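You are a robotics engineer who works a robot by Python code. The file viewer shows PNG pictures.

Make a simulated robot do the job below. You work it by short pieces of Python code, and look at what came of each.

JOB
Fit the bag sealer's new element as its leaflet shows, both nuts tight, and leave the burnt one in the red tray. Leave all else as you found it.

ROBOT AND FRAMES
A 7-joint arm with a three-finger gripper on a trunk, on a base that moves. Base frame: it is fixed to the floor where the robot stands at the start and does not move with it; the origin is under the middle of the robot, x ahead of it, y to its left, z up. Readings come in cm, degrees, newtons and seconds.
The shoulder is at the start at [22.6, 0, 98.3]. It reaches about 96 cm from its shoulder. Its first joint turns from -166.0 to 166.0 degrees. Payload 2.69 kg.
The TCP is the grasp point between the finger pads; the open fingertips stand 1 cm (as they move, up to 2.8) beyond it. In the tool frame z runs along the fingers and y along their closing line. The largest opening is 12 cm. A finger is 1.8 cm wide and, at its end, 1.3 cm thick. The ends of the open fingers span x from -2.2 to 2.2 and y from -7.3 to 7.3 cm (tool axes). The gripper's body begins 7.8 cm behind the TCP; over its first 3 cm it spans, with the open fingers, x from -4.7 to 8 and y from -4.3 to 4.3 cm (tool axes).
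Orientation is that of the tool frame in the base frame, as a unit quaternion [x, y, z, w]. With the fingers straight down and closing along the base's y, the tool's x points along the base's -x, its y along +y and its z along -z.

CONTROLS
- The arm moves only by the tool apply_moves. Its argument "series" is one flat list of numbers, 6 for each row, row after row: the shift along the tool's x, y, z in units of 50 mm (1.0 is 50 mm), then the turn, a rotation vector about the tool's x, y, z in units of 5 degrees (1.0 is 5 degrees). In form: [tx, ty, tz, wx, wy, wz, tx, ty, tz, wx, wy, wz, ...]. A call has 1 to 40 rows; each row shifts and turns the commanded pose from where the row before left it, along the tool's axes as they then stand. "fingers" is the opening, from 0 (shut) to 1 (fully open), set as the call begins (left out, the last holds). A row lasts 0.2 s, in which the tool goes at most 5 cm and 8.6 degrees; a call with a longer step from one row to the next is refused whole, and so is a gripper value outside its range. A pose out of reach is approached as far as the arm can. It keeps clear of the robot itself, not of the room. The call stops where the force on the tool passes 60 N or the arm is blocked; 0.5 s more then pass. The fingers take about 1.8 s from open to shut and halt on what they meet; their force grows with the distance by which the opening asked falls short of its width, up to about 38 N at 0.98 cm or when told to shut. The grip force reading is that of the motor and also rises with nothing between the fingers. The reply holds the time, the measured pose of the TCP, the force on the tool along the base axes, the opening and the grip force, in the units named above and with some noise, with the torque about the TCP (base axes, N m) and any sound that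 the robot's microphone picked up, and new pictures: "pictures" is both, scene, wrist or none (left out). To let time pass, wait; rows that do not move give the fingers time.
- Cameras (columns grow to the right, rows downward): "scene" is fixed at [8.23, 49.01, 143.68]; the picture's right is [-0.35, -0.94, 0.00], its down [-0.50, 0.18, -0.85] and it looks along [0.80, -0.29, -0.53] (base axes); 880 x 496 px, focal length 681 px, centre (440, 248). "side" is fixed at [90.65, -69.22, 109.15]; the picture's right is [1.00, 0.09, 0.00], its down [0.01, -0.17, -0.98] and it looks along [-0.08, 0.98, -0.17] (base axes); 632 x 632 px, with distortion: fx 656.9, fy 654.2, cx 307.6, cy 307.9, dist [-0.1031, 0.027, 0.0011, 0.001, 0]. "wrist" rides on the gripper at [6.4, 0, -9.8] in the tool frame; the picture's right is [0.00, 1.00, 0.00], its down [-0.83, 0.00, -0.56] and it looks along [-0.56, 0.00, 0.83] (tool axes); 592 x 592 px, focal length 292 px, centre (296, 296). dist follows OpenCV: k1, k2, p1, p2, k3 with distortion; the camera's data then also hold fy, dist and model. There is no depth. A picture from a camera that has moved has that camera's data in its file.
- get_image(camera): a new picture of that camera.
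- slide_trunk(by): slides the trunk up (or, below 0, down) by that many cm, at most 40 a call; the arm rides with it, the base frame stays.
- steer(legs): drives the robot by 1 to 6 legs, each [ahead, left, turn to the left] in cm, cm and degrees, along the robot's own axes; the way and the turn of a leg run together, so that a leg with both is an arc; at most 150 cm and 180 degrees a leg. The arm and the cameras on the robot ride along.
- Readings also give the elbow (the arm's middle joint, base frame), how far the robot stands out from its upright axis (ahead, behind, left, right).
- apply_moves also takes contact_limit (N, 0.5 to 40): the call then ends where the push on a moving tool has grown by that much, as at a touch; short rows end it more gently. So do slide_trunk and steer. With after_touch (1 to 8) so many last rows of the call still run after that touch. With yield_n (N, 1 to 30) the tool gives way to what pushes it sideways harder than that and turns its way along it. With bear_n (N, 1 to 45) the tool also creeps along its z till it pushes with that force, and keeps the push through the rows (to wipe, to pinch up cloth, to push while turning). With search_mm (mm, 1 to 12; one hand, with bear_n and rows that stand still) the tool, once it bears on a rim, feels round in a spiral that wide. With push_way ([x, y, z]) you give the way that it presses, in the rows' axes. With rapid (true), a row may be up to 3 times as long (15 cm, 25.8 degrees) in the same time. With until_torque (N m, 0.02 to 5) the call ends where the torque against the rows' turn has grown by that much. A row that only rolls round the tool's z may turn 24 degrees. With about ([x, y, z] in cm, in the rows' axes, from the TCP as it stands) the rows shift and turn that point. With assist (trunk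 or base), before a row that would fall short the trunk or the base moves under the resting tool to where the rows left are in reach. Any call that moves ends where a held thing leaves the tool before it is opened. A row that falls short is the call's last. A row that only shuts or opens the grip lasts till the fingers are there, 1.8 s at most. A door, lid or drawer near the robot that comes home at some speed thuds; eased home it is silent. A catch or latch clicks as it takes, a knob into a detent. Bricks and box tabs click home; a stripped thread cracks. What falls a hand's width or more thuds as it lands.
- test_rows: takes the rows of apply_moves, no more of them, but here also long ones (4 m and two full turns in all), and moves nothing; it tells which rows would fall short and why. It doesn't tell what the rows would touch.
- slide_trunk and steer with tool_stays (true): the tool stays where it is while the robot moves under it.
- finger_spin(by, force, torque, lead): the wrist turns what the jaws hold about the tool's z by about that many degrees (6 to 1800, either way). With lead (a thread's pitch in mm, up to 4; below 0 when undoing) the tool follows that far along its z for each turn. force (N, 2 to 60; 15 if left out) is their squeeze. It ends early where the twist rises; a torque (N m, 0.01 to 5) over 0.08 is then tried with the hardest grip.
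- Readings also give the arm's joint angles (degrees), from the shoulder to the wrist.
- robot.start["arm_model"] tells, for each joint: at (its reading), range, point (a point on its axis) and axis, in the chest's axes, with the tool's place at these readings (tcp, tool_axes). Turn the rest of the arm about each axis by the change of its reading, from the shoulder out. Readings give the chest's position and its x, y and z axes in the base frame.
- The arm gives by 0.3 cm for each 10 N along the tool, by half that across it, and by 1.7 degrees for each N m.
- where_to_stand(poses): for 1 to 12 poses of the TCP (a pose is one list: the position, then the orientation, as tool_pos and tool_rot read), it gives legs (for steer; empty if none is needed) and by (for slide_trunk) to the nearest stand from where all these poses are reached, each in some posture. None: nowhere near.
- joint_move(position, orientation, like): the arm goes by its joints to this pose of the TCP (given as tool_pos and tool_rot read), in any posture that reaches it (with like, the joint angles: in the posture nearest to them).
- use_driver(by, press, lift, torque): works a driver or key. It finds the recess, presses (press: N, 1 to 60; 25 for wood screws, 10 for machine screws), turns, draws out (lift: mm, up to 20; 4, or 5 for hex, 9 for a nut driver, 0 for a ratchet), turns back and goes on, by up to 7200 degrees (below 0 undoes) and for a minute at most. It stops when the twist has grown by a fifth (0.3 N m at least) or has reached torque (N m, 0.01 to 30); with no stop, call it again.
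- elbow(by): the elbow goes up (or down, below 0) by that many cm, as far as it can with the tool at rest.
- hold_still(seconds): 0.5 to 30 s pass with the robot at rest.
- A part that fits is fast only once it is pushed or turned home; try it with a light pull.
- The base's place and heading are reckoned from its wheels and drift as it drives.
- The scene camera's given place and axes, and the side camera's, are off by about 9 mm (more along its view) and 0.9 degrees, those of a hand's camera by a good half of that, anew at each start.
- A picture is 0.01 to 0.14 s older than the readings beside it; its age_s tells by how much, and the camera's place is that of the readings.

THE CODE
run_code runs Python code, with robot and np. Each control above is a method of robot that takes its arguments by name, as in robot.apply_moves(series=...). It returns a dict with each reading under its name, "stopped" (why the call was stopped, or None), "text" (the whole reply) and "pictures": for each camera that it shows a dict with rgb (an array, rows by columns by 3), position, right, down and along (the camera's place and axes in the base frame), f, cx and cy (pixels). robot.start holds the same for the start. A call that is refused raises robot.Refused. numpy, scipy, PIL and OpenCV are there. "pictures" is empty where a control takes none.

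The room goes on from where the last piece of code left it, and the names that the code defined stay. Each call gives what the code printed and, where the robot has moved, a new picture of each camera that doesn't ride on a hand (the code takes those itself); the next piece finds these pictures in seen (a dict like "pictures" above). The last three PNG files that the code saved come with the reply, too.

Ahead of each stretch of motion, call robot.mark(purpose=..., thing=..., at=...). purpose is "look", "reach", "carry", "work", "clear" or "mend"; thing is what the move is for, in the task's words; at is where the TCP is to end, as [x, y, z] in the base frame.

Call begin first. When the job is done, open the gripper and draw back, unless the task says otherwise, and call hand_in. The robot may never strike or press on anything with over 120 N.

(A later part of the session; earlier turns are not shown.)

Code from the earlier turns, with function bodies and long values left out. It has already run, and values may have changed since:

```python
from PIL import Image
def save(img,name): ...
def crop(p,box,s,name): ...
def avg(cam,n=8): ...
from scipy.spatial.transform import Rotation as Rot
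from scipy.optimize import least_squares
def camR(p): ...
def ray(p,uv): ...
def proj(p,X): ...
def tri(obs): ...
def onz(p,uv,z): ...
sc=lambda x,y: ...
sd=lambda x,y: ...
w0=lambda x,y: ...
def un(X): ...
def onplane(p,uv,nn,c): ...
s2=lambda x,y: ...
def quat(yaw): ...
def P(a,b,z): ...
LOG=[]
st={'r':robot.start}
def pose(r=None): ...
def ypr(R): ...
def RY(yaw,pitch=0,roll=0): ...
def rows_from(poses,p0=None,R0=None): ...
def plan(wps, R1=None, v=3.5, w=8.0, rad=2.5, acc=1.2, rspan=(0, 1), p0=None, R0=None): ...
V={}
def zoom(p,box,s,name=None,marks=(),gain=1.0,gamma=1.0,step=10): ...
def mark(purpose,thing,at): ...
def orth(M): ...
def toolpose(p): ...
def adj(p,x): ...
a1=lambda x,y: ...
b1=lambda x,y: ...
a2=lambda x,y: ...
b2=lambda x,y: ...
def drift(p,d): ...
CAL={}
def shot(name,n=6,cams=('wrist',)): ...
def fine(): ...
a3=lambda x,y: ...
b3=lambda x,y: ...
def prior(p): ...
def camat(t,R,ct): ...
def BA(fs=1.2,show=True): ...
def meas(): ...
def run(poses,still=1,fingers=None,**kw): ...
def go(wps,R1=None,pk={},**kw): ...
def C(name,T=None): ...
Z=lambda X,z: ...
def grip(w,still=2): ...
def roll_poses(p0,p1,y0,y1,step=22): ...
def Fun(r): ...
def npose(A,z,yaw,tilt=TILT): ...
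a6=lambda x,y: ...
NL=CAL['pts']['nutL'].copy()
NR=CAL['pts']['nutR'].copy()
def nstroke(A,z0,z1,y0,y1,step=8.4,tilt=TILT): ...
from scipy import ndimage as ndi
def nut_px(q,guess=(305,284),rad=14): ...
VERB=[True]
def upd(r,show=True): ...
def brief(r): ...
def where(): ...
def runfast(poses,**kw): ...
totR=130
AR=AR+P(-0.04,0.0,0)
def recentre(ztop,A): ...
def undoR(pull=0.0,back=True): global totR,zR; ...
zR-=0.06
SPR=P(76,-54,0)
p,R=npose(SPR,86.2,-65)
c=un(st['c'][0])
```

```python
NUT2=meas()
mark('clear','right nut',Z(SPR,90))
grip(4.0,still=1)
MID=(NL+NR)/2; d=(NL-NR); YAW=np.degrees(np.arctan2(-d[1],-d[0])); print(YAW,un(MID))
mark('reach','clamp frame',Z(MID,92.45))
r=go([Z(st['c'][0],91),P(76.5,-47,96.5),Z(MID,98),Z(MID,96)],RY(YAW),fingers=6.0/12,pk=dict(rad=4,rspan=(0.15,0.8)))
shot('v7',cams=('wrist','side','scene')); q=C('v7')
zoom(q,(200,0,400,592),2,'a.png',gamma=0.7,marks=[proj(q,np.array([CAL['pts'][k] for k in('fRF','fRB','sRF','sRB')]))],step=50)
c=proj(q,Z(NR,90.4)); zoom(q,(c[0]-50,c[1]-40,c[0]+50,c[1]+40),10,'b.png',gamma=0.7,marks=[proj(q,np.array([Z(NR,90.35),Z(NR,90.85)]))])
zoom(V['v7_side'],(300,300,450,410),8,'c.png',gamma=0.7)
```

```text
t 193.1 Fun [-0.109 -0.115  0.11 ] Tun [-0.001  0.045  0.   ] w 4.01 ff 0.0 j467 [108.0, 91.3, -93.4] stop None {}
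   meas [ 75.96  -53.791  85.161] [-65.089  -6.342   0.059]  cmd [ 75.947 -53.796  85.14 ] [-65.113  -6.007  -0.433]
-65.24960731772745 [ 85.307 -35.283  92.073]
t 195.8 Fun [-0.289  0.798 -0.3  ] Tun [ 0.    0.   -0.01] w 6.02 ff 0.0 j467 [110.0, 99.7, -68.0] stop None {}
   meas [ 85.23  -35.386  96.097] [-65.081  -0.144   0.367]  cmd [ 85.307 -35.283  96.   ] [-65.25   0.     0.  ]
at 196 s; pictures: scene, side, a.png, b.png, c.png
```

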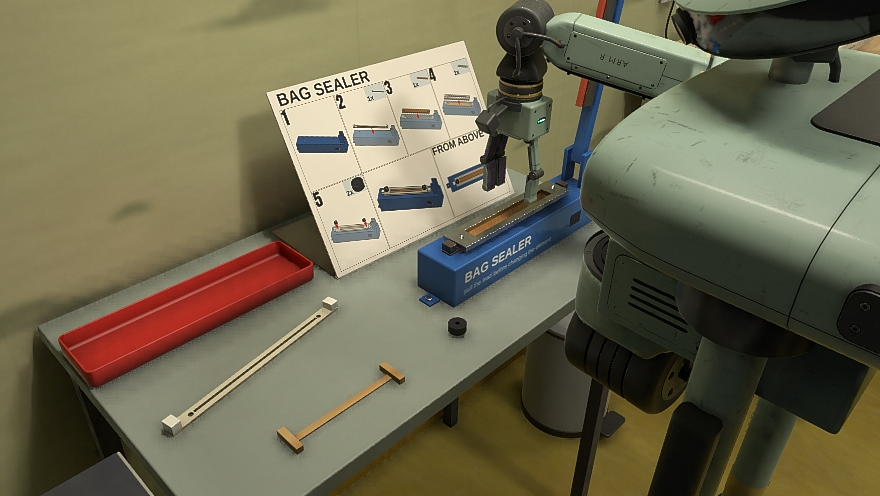

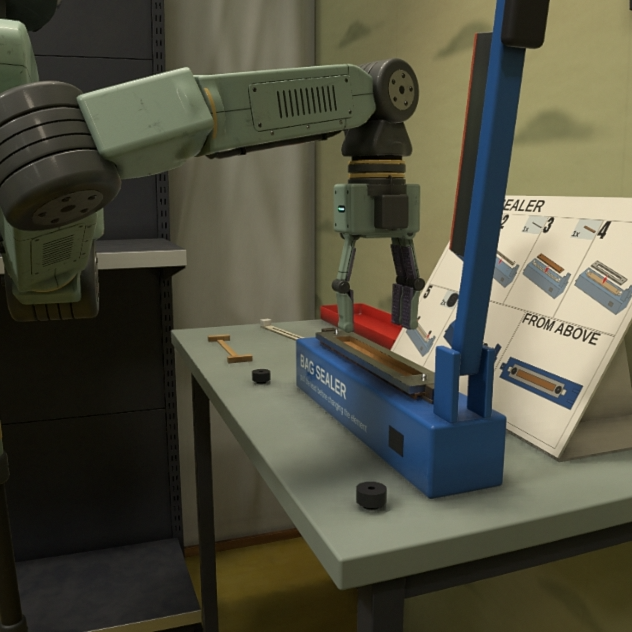

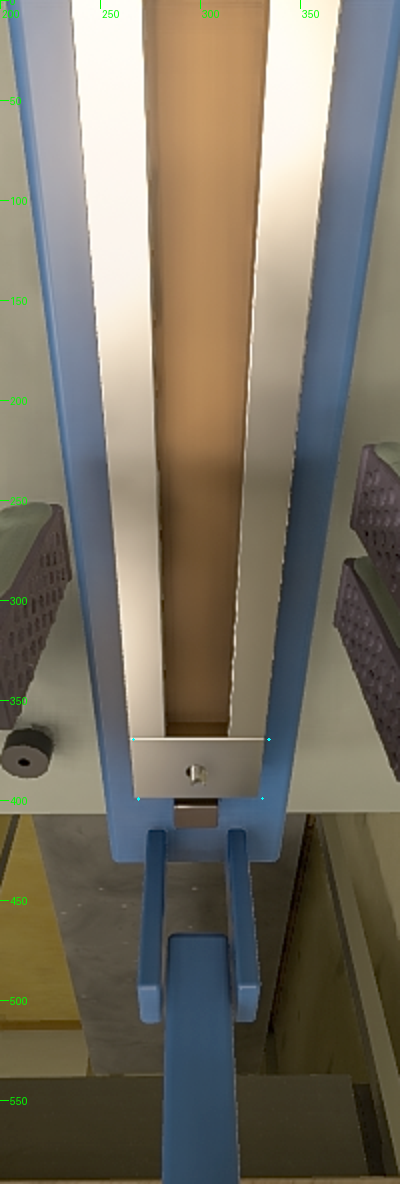

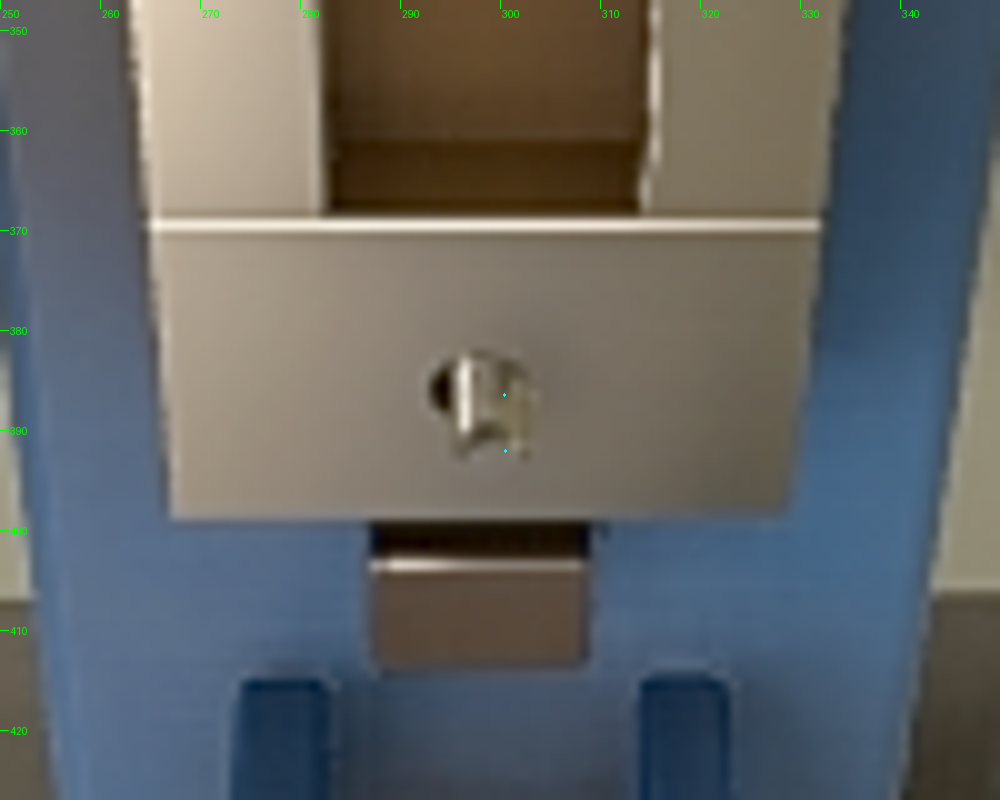

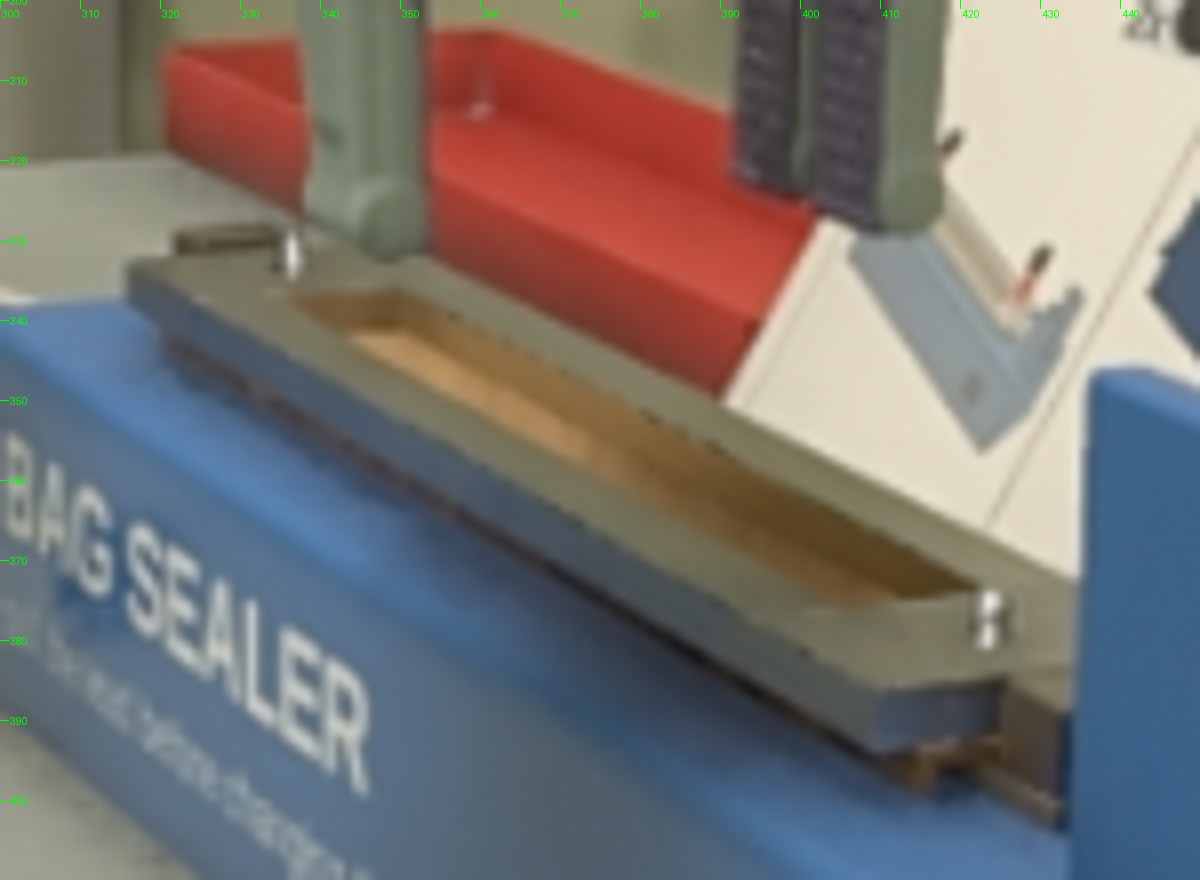

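```python
def edge_pts(q,A,B,N=25,rng=5,sig=0.8):
    # strongest colour edge along the normal of the projected segment
    im=q['rgb'].astype(float); X=np.array([A+(B-A)*t for t in np.linspace(0,1,N)]); uv=proj(q,X); d=uv[-1]-uv[0]; d/=np.linalg.norm(d); nn=np.array([-d[1],d[0]]); out=[]
    s=np.arange(-rng,rng+.01,.1)
    for p in uv:
        if not(2<p[0]<im.shape[1]-2 and 2<p[1]<im.shape[0]-2): continue
        g=0
        for ch in range(3):
            v=np.mean([ndi.map_coordinates(im[...,ch],[p[1]-.5+s*nn[1]+k*d[1],p[0]-.5+s*nn[0]+k*d[0]],order=1,mode='nearest') for k in(-1,0,1)],0)
            g=g+ndi.gaussian_filter1d(v,sig*10,order=1,mode='nearest')**2
        out.append(p+nn*s[g.argmax()])
    return np.array(out)
def strip_fit(q,c,yaw,w,z,a0,a1,rng=6):
    ax=Rot.from_euler('z',yaw,degrees=True).apply([-1,0,0]); ay=Rot.from_euler('z',yaw,degrees=True).apply([0,1,0]); c=Z(c,z); res=[];allp=[]
    for s in(-1,1):
        pts=edge_pts(q,c+ay*s*w/2+ax*a0,c+ay*s*w/2+ax*a1,40,rng); allp.append(pts)
        X=np.array([onz(q,p,z) for p in pts])-c; a,b=X@ax,X@ay
        f=least_squares(lambda k:k[0]+k[1]*a-b,[np.median(b),0],loss='cauchy',f_scale=0.02); res.append(f.x); 
        print('   edge',f.x[0].round(3),np.degrees(f.x[1]).round(2),'mad',np.median(np.abs(f.fun)).round(3))
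    m=np.mean(res,0); return c+ay*m[0],yaw-np.degrees(m[1]),np.vstack(allp)
c,yw,pts=strip_fit(q,MID,YAW,4.8,90.33,-12,8); print(un(c),yw)
c2,yw2,pts2=strip_fit(q,MID,YAW,8,88.6,-18,8); print(un(c2),yw2)
zoom(q,(180,0,420,450),2.5,'a.png',gamma=0.7,marks=[pts,pts2],step=50)
```

```text
edge -2.524 0.04 mad 0.004
   edge 2.213 -0.11 mad 0.01
[ 85.151 -35.282  90.33 ] -65.21647193366925
   edge -4.048 0.03 mad 0.006
   edge 3.835 -0.01 mad 0.009
[ 85.2   -35.283  88.6  ] -65.25589782668774
at 196 s; pictures: a.png
```

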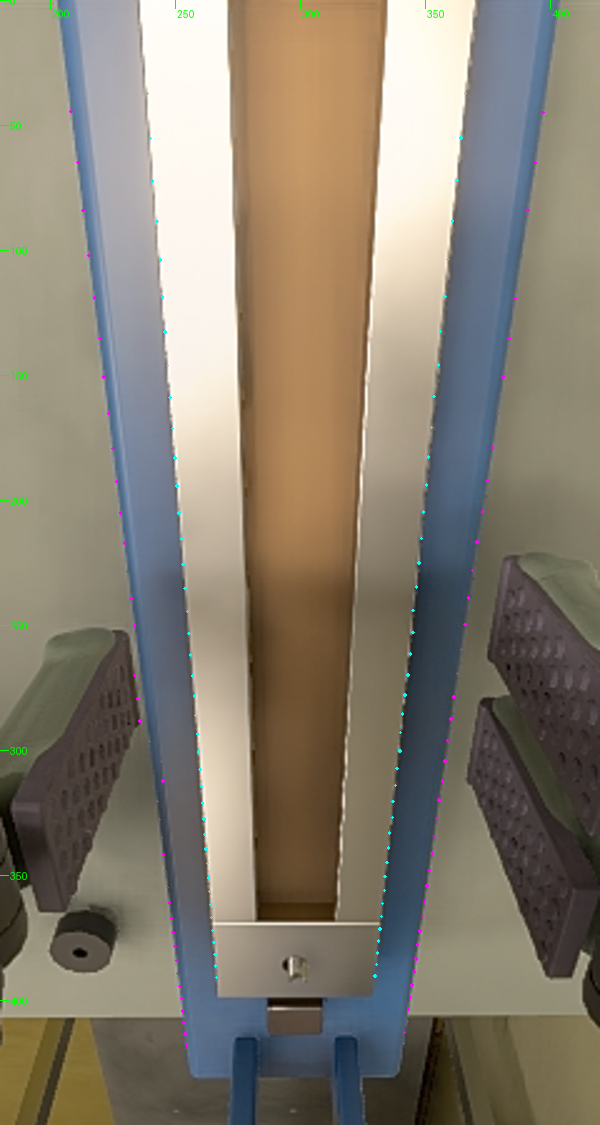

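```python
st['c']=prior(V['v7'])
G=Z((c+c2)/2,92.42)
go([G],RY(-65.24),still=0)
r=grip(3.9,still=3)
shot('f0',cams=('wrist','side'))
SPF=P(75.6,-35.3,0)
mark('carry','clamp frame',Z(SPF,85))
if np.linalg.norm(Fun(r))<10 and 4.4<r['grip_width']<5:
    r=go([Z(G,94.9)],pk=dict(v=0.5,acc=0.3),contact_limit=14,still=2)
shot('f1',cams=('wrist','side'))
zoom(V['f0_side'],(300,280,450,410),7,'b.png',gamma=0.7)
zoom(V['f1_side'],(300,280,450,410),7,'c.png',gamma=0.7)
```

```text
t 196.9 Fun [ 0.193 -0.532 -0.3  ] Tun [-0.009  0.004 -0.01 ] w 6.02 ff 0.0 j467 [113.3, 96.9, -66.9] stop None {}
   meas [ 85.148 -35.102  92.463] [-64.965   0.092   0.1  ]  cmd [ 85.176 -35.283  92.42 ] [-65.24   0.     0.  ]
t 198.2 Fun [ 0.538 -0.031 -0.08 ] Tun [ 0.013  0.005 -0.02 ] w 4.79 ff 30.7 j467 [113.3, 96.9, -66.9] stop None {}
   meas [ 85.152 -35.115  92.458] [-64.965   0.093   0.096]  cmd [ 85.176 -35.283  92.42 ] [-65.24   0.     0.  ]
t 200.2 Fun [-0.295  0.525 -1.95 ] Tun [ 0.031 -0.004  0.02 ] w 4.79 ff 31.2 j467 [111.1, 99.0, -67.6] stop None {}
   meas [ 85.225 -35.222  94.819] [-64.981   0.128   0.163]  cmd [ 85.176 -35.283  94.9  ] [-65.24   0.     0.  ]
at 200 s; pictures: scene, side, b.png, c.png
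```

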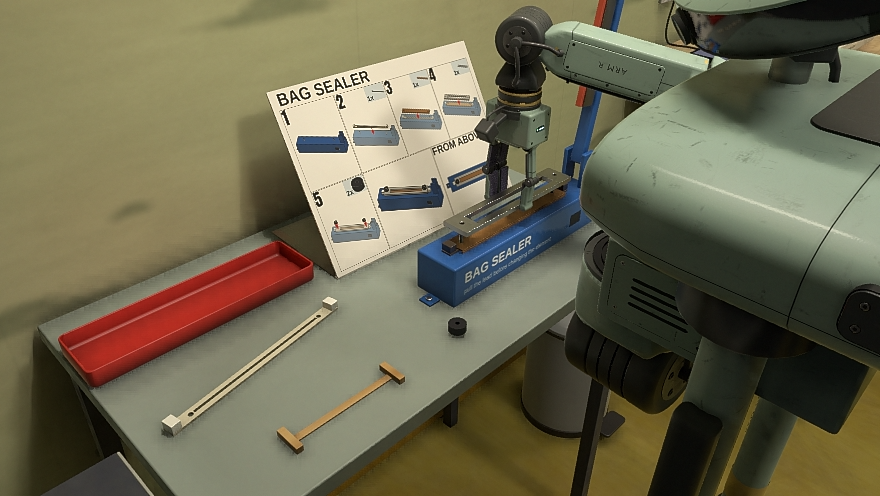

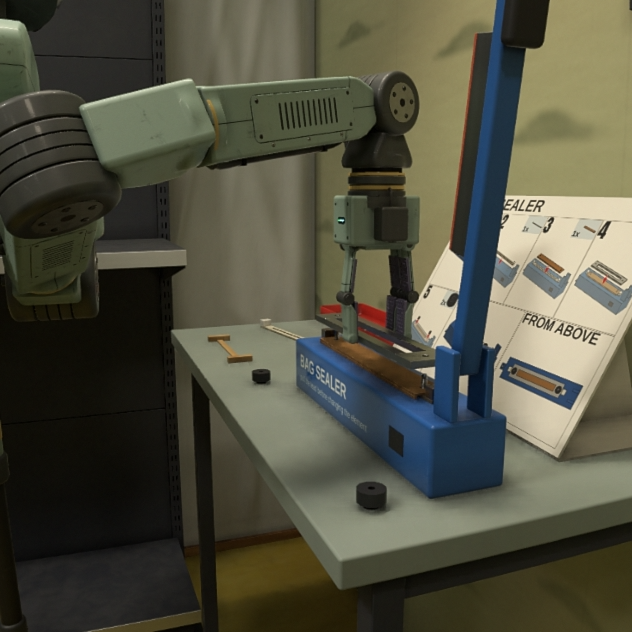

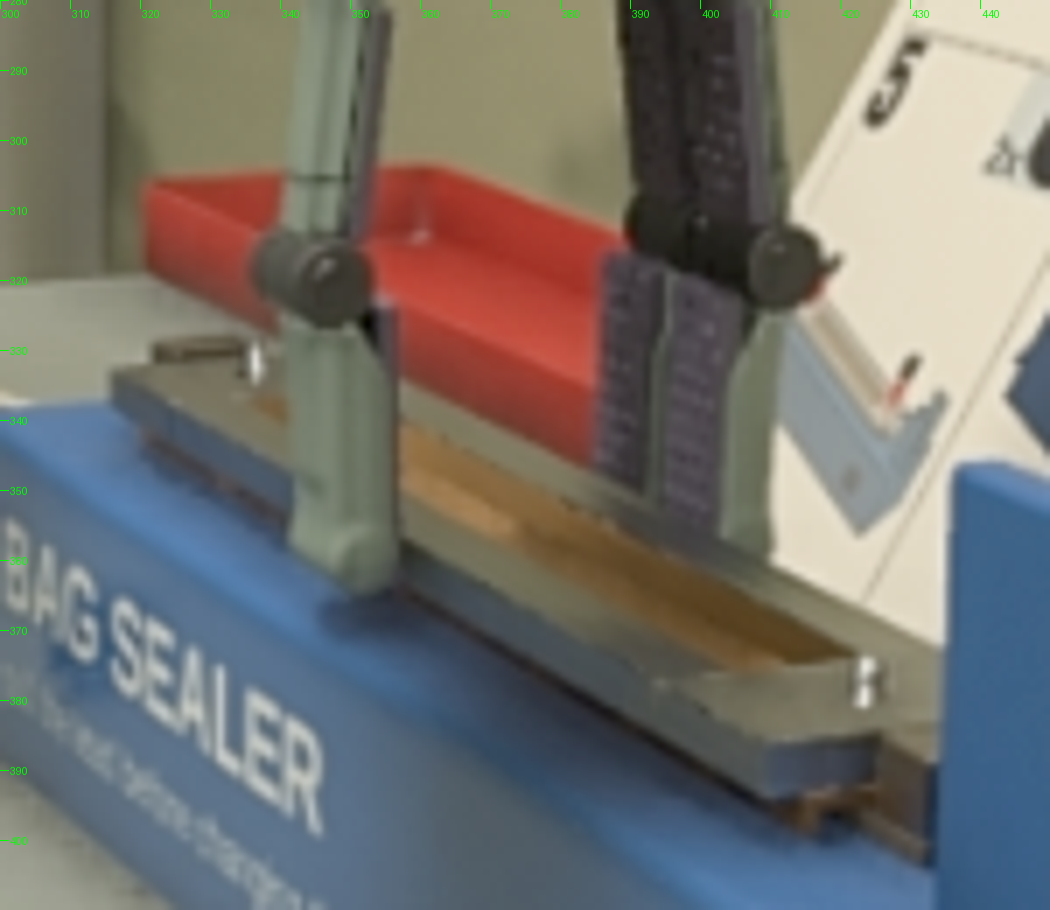

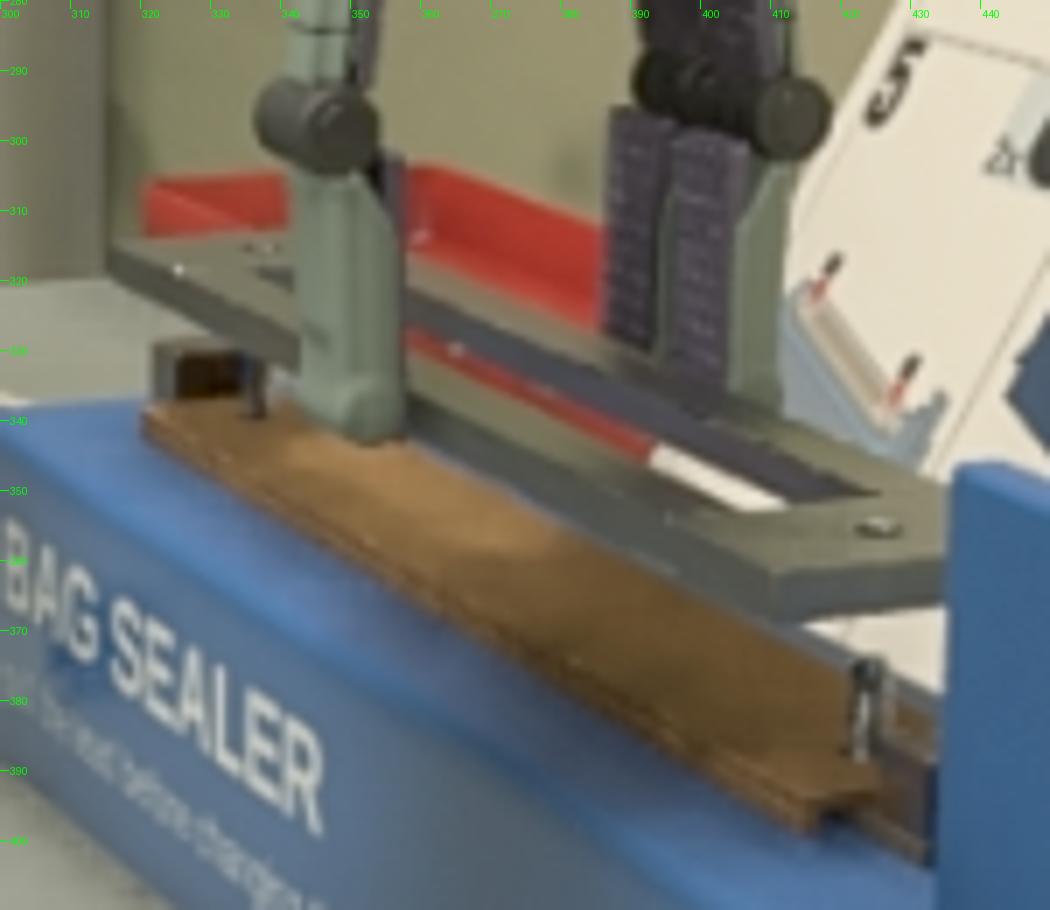

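```python
go([Z(SPF,95.2),Z(SPF,85.8)],RY(-65.4),still=0,pk=dict(rad=3))
r=go([Z(SPF,84.5)],pk=dict(v=0.15),still=0,contact_limit=4)
shot('f2',cams=('wrist','side'))
zoom(V['f2_side'],(240,330,420,510),6,'c.png',gamma=0.7)
zoom(V['f2'],(0,0,592,592),2,'a.png',gamma=0.7,step=50)
```

```text
t 202.1 Fun [ 0.445 -1.644 -1.8  ] Tun [0.022 0.023 0.01 ] w 4.79 ff 30.8 j467 [131.4, 94.1, -66.3] stop None {}
   meas [ 75.584 -35.145  85.746] [-65.481   0.164   0.07 ]  cmd [ 75.6 -35.3  85.8] [-65.4   0.    0. ]
t 204.6 Fun [0.037 0.314 0.1  ] Tun [-0.028  0.035 -0.04 ] w 4.79 ff 30.7 j467 [131.8, 93.4, -66.0] stop stopped in row 10: the force on the tool changed by as much as was asked; the commanded pose now lies on the row's line, as far along as the tool got {}
   meas [ 75.692 -35.09   84.879] [-65.539   0.178   0.08 ]  cmd [ 75.692 -35.09   84.879] [-65.539   0.178   0.08 ]
at 205 s; pictures: scene, side, c.png, a.png
```

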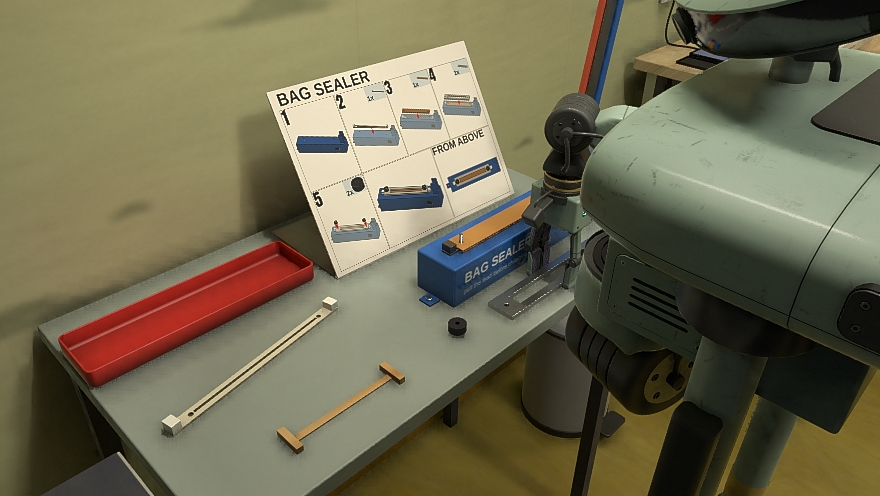

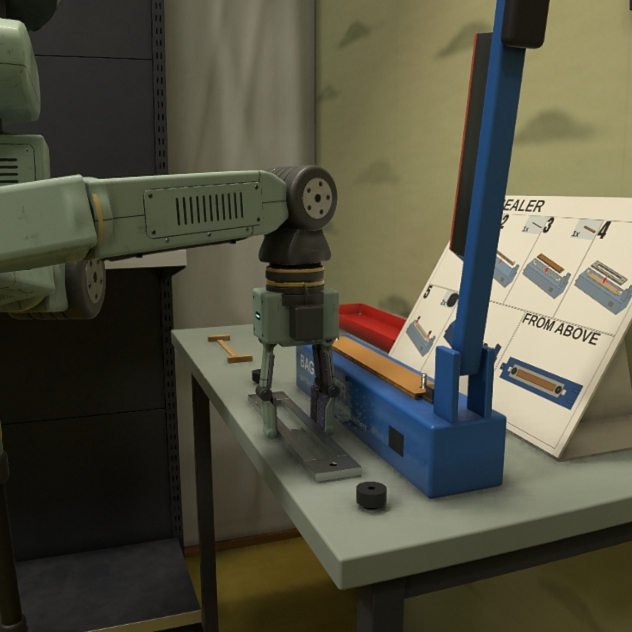

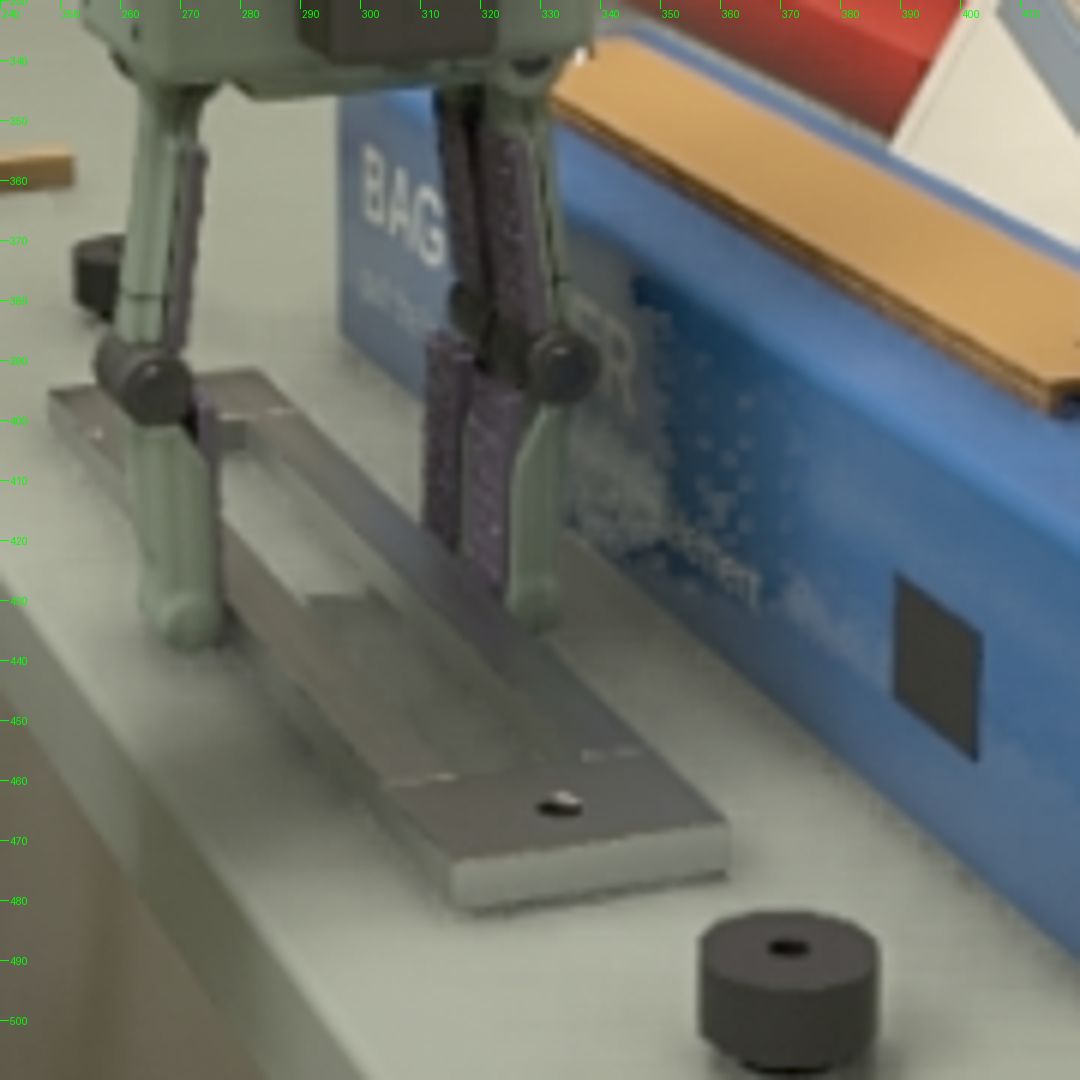

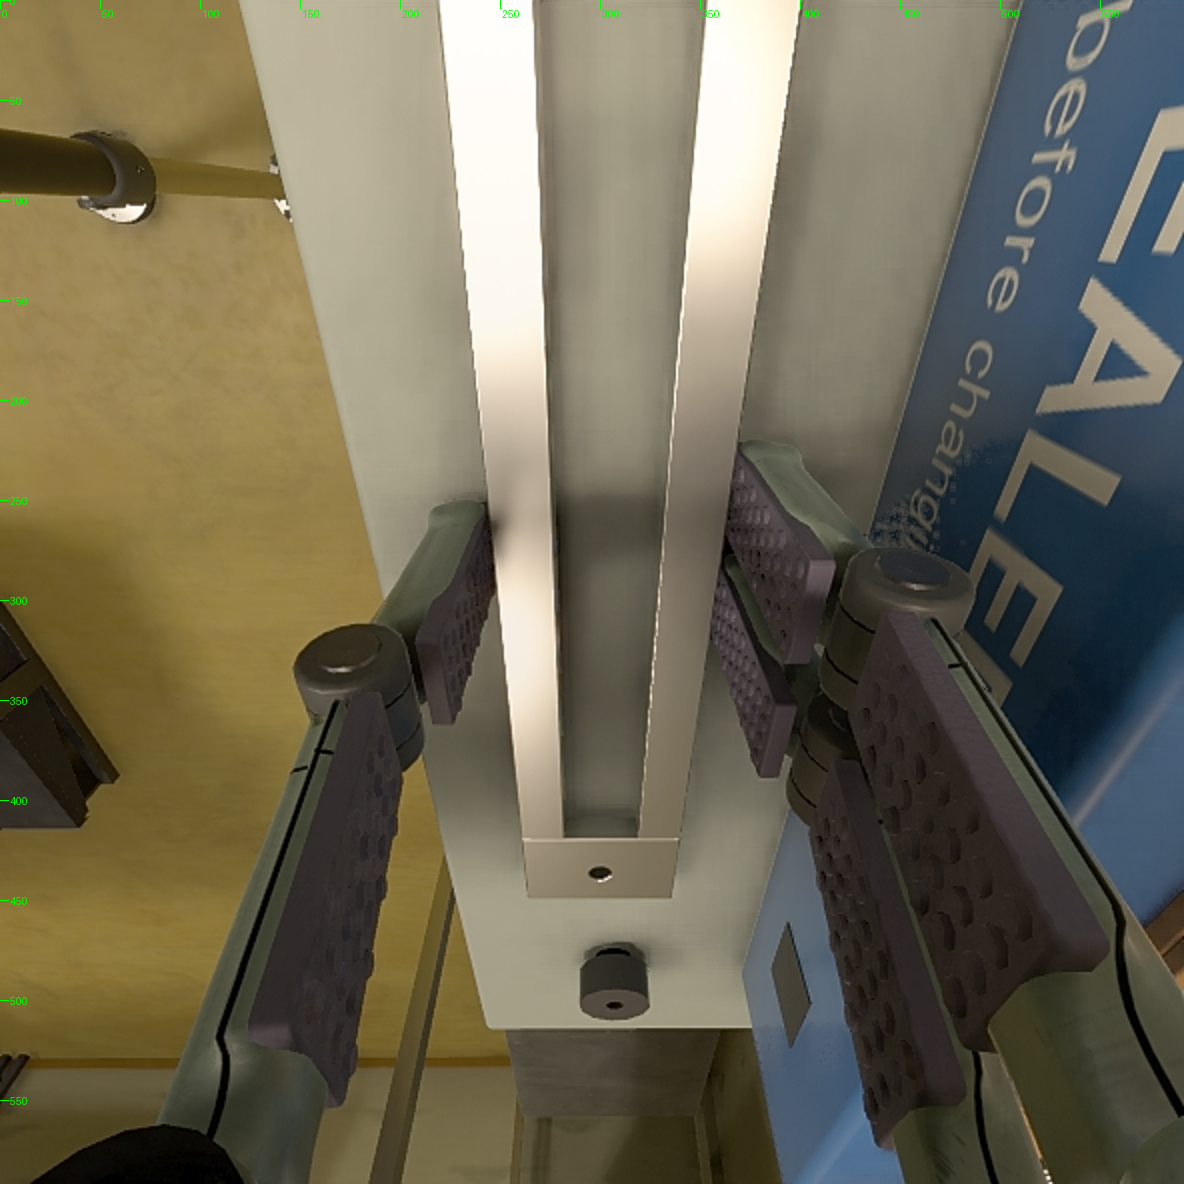

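```python
FRM=meas()
mark('clear','clamp frame',Z(SPF,90))
grip(5.6,still=1)
AX=Z(NL-NR,0); AX/=np.linalg.norm(AX)
GP=NL-AX*7.0-P(0.06,0,0)
mark('reach','element cover',Z(GP,91.9))
st['c']=meas()
r=go([Z(st['c'][0],95.5),Z(GP,96.5),Z(GP,94.5)],RY(YAW),pk=dict(rad=3))
shot('v8',cams=('wrist','side','scene')); q=C('v8')
c,yw,pts=strip_fit(q,GP,YAW,3.6,89.5,-15,6); print(un(c),yw)
c2,yw2,pts2=strip_fit(q,GP,YAW,8,88.7,-22,8); print(un(c2),yw2)
zoom(q,(150,0,450,592),2,'a.png',gamma=0.7,marks=[pts,pts2],step=50)
def two(q,name,marks=(),zz=90.4,gamma=0.7,w=32,s=12):
    ims=[]
    for X in(NL,NR):
        c=proj(q,Z(X,zz)); ims.append(zoom(q,(c[0]-w,c[1]-w,c[0]+w,c[1]+w),s,None,gamma=gamma,marks=marks)); print('box',int(c[0]-w),int(c[1]-w))
    im=Image.new('RGB',(ims[0].width+ims[1].width,ims[0].height)); im.paste(ims[0],(0,0)); im.paste(ims[1],(ims[0].width,0)); im.save(name)
two(q,'b.png',marks=[proj(q,np.array([Z(X,z) for X in(NL,NR) for z in(89.5,90.9)]))])
```

```text
t 205.1 Fun [ 0.118 -0.055  0.23 ] Tun [0.   0.   0.02] w 5.55 ff 0.0 j467 [131.8, 93.4, -66.0] stop None {}
   meas [ 75.691 -35.091  84.875] [-65.541   0.174   0.076]  cmd [ 75.692 -35.09   84.879] [-65.539   0.178   0.08 ]
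t 207.3 Fun [ 0.472  0.773 -0.6  ] Tun [-0.019  0.031 -0.03 ] w 5.55 ff 0.1 j467 [115.4, 96.7, -61.1] stop None {}
   meas [ 85.421 -30.919  94.404] [-65.082  -0.267  -0.196]  cmd [ 85.272 -30.788  94.5  ] [-65.25   0.     0.  ]
   edge -1.768 0.07 mad 0.006
   edge 1.827 -0.01 mad 0.003
[ 85.302 -30.788  89.5  ] -65.27790960084229
   edge -3.861 0.06 mad 0.004
   edge 4.029 -0.01 mad 0.009
[ 85.356 -30.788  88.7  ] -65.27393457818596
box 272 33
box 266 410
at 207 s; pictures: scene, side, a.png, b.png
```

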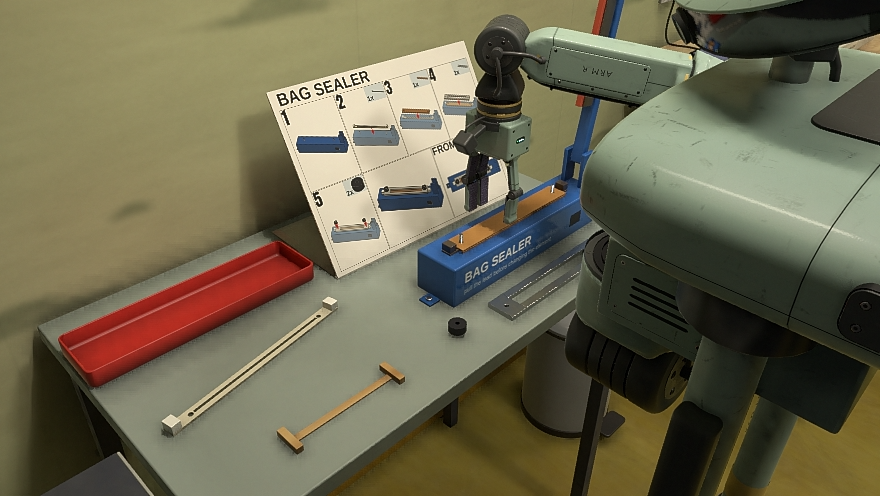

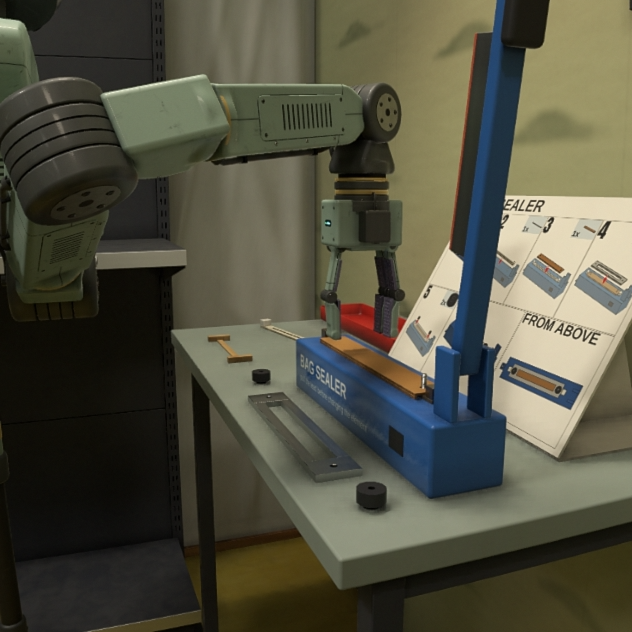

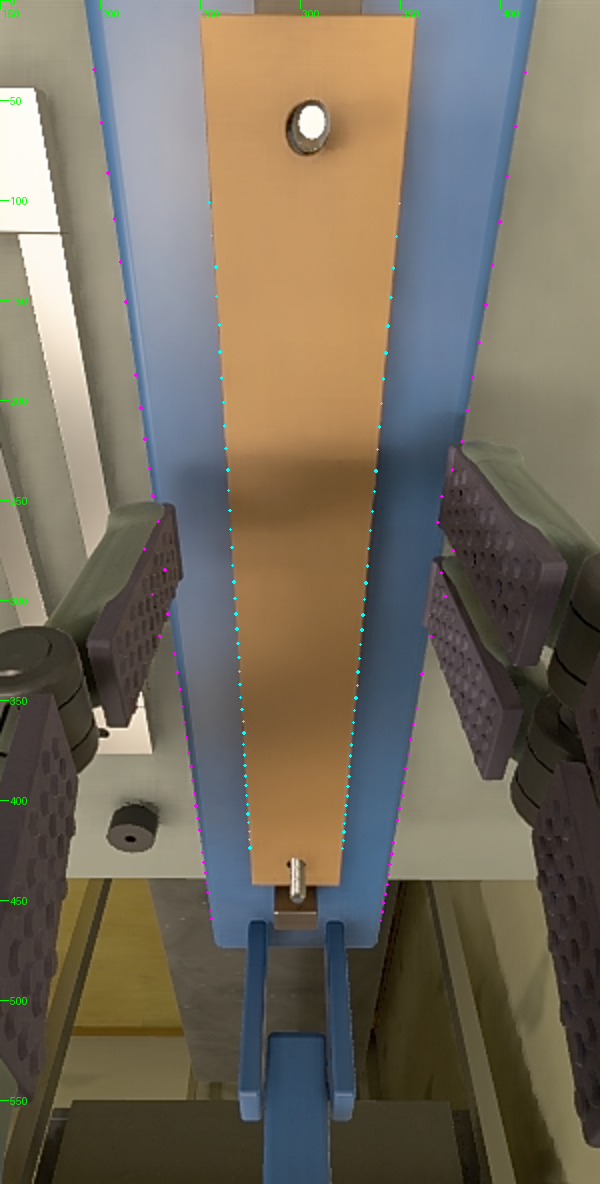

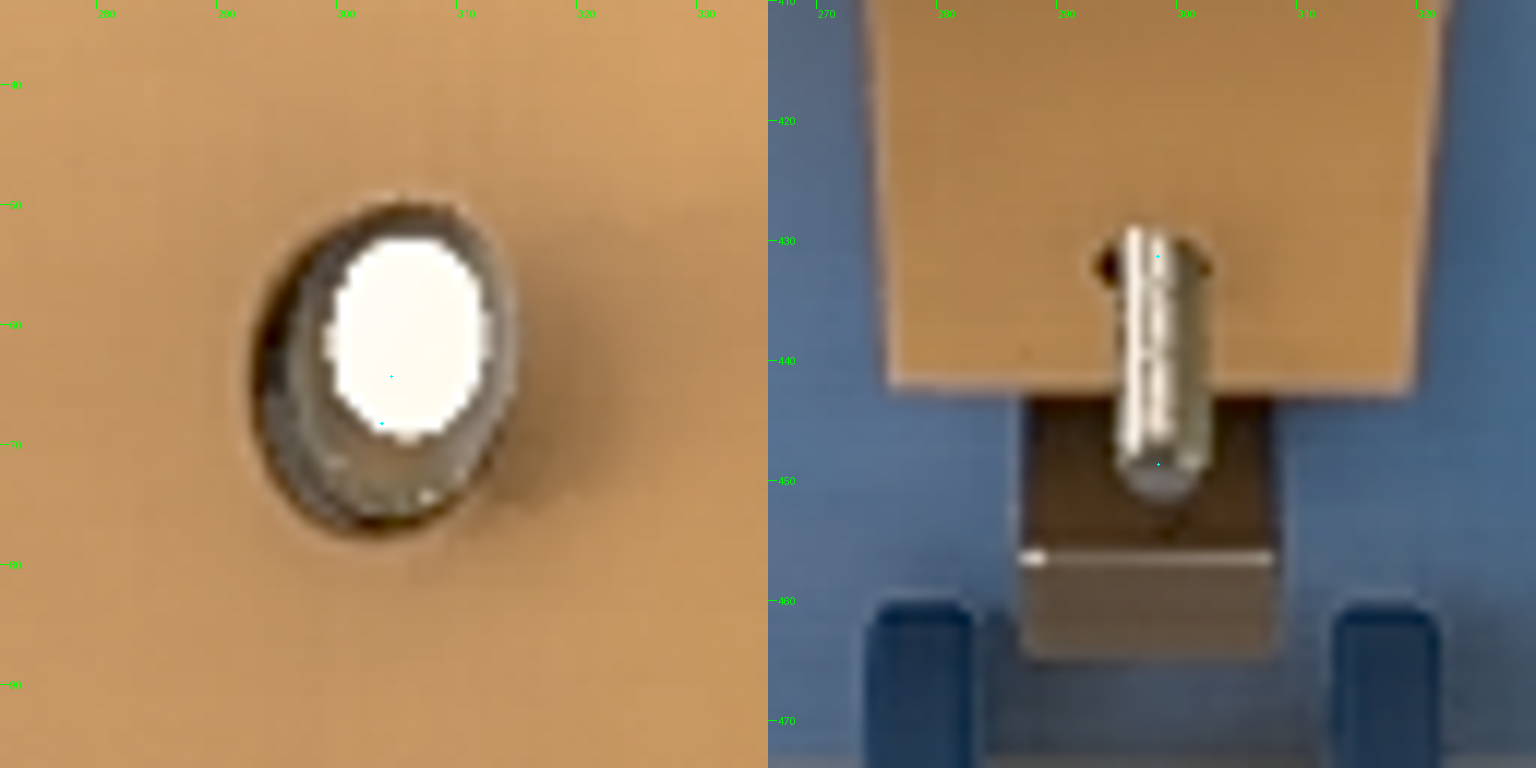

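```python
st['c']=prior(V['v8']); G=c+P(0.02,0,0)
go([Z(G,92.35)],RY(-65.27),fingers=4.6/12,still=0)
r=go([Z(G,91.4)],pk=dict(v=0.12),still=0,contact_limit=3)
shot('c0',cams=('wrist','side'))
zoom(V['c0_side'],(300,280,450,410),7,'b.png',gamma=0.7)
q=C('c0'); c,yw,pts=strip_fit(q,GP,YAW,3.6,89.5,-15,6); print(un(c),yw)
```

```text
t 208.1 Fun [-0.9  0.2  0.5] Tun [-0.004 -0.009  0.02 ] w 4.56 ff 0.0 j467 [117.7, 94.9, -60.4] stop None {}
   meas [ 85.142 -30.892  92.353] [-65.113   0.078   0.226]  cmd [ 85.322 -30.788  92.35 ] [-65.27   0.     0.  ]
t 209.9 Fun [ 0.761 -0.025  0.   ] Tun [0.035 0.028 0.01 ] w 4.56 ff 0.1 j467 [118.1, 94.4, -60.1] stop stopped in row 6: the force on the tool changed by as much as was asked; the commanded pose now lies on the row's line, as far along as the tool got {}
   meas [ 85.079 -30.743  91.836] [-65.077   0.194   0.15 ]  cmd [ 85.079 -30.743  91.836] [-65.077   0.194   0.15 ]
   edge -1.887 0.09 mad 0.004
   edge 1.691 0.05 mad 0.004
[ 85.175 -30.787  89.5  ] -65.31941659775079
at 210 s; pictures: scene, side, b.png
```

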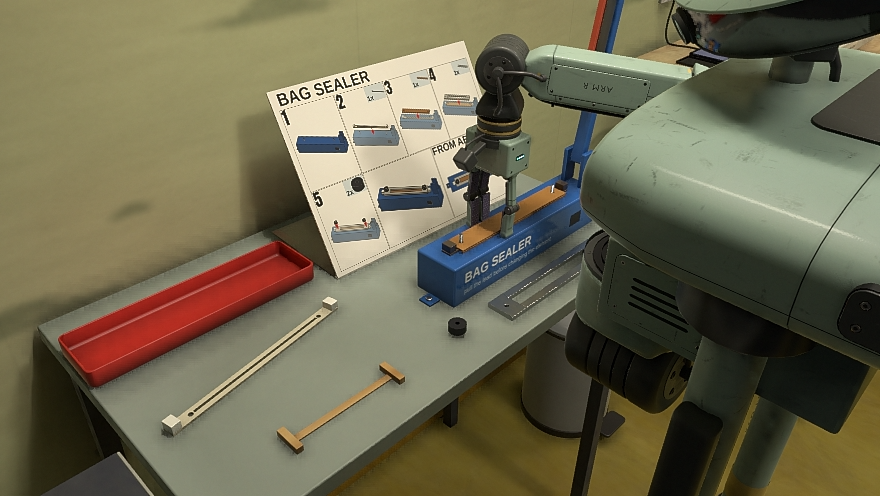

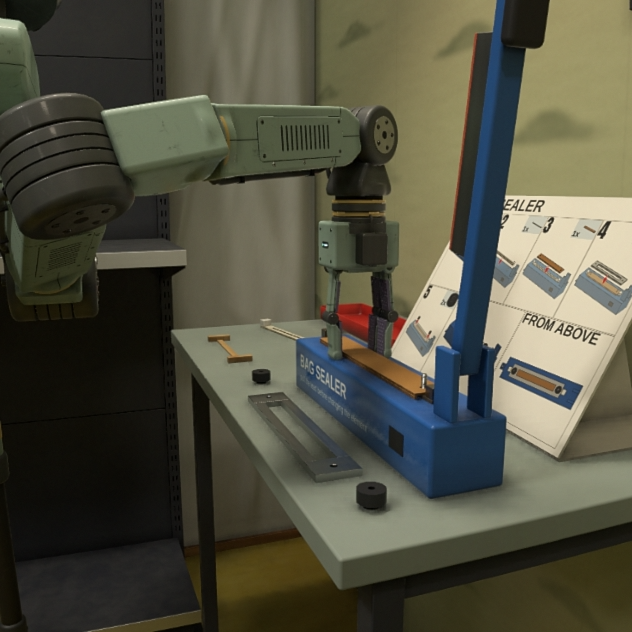

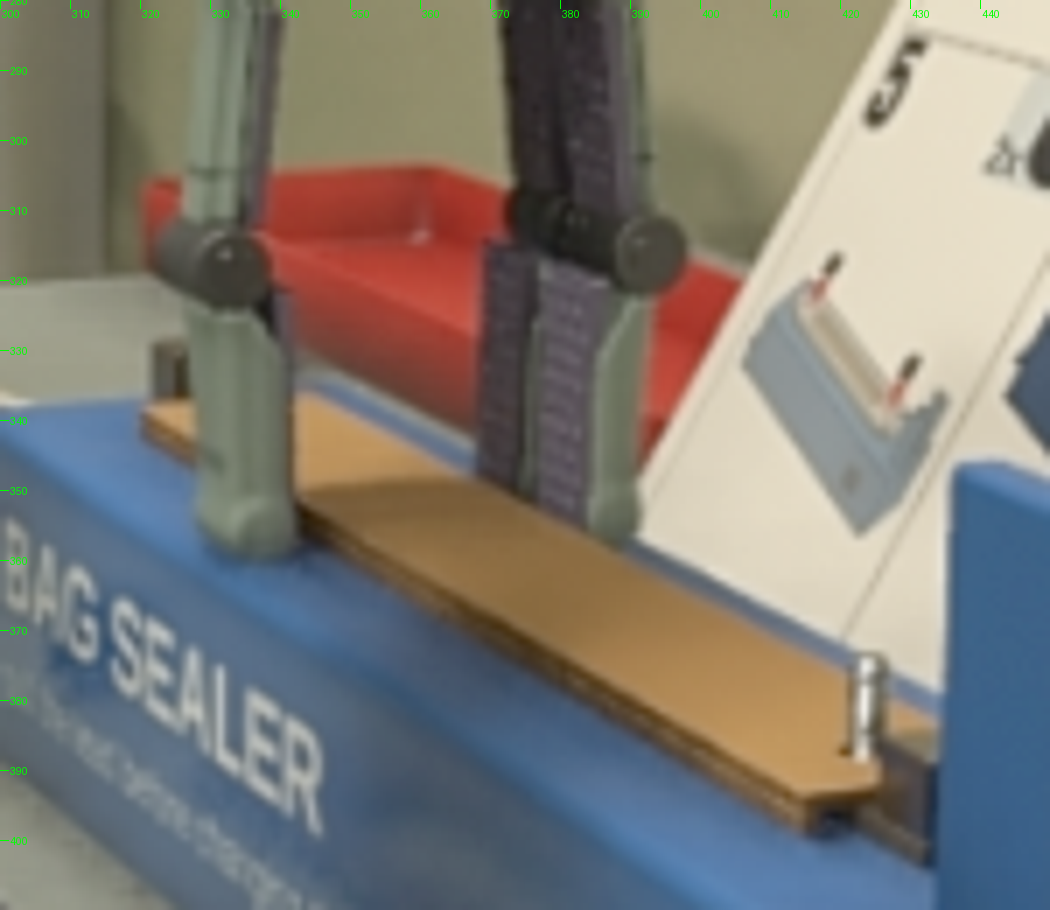

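```python
G=Z(c+P(0.01,0.04,0),91.93)
r=run([(G,RY(-65.28))],fingers=2.8/12,still=4)
shot('c1',cams=('wrist','side'))
mark('carry','element cover',P(75.7,-30.8,85.7))
if np.linalg.norm(Fun(r))<10 and 3.3<r['grip_width']<3.8:
    r=go([Z(G,94.9)],pk=dict(v=0.5,acc=0.3),contact_limit=8,still=2)
shot('c2',cams=('wrist','side','scene'))
zoom(V['c2_side'],(300,280,450,410),7,'c.png',gamma=0.7)
two(C('c1'),'a.png'); two(C('c2'),'b.png',zz=92.4)
```

```text
t 210.9 Fun [ 0.069  0.266 -0.1  ] Tun [-0.023  0.022  0.03 ] w 3.6 ff 30.0 j467 [118.0, 94.4, -59.6] stop None {}
   meas [ 85.103 -30.705  91.855] [-65.658   0.016   0.206]  cmd [ 85.185 -30.747  91.93 ] [-65.28   0.     0.  ]
t 213.1 Fun [-0.275 -0.28  -0.98 ] Tun [ 0.    0.   -0.01] w 3.6 ff 30.2 j467 [115.4, 97.2, -60.2] stop None {}
   meas [ 85.236 -30.619  94.869] [-65.603  -0.193  -0.079]  cmd [ 85.185 -30.747  94.9  ] [-65.28   0.     0.  ]
box 282 35
box 273 448
box 277 41
box 271 433
at 213 s; pictures: scene, side, c.png, a.png, b.png
```

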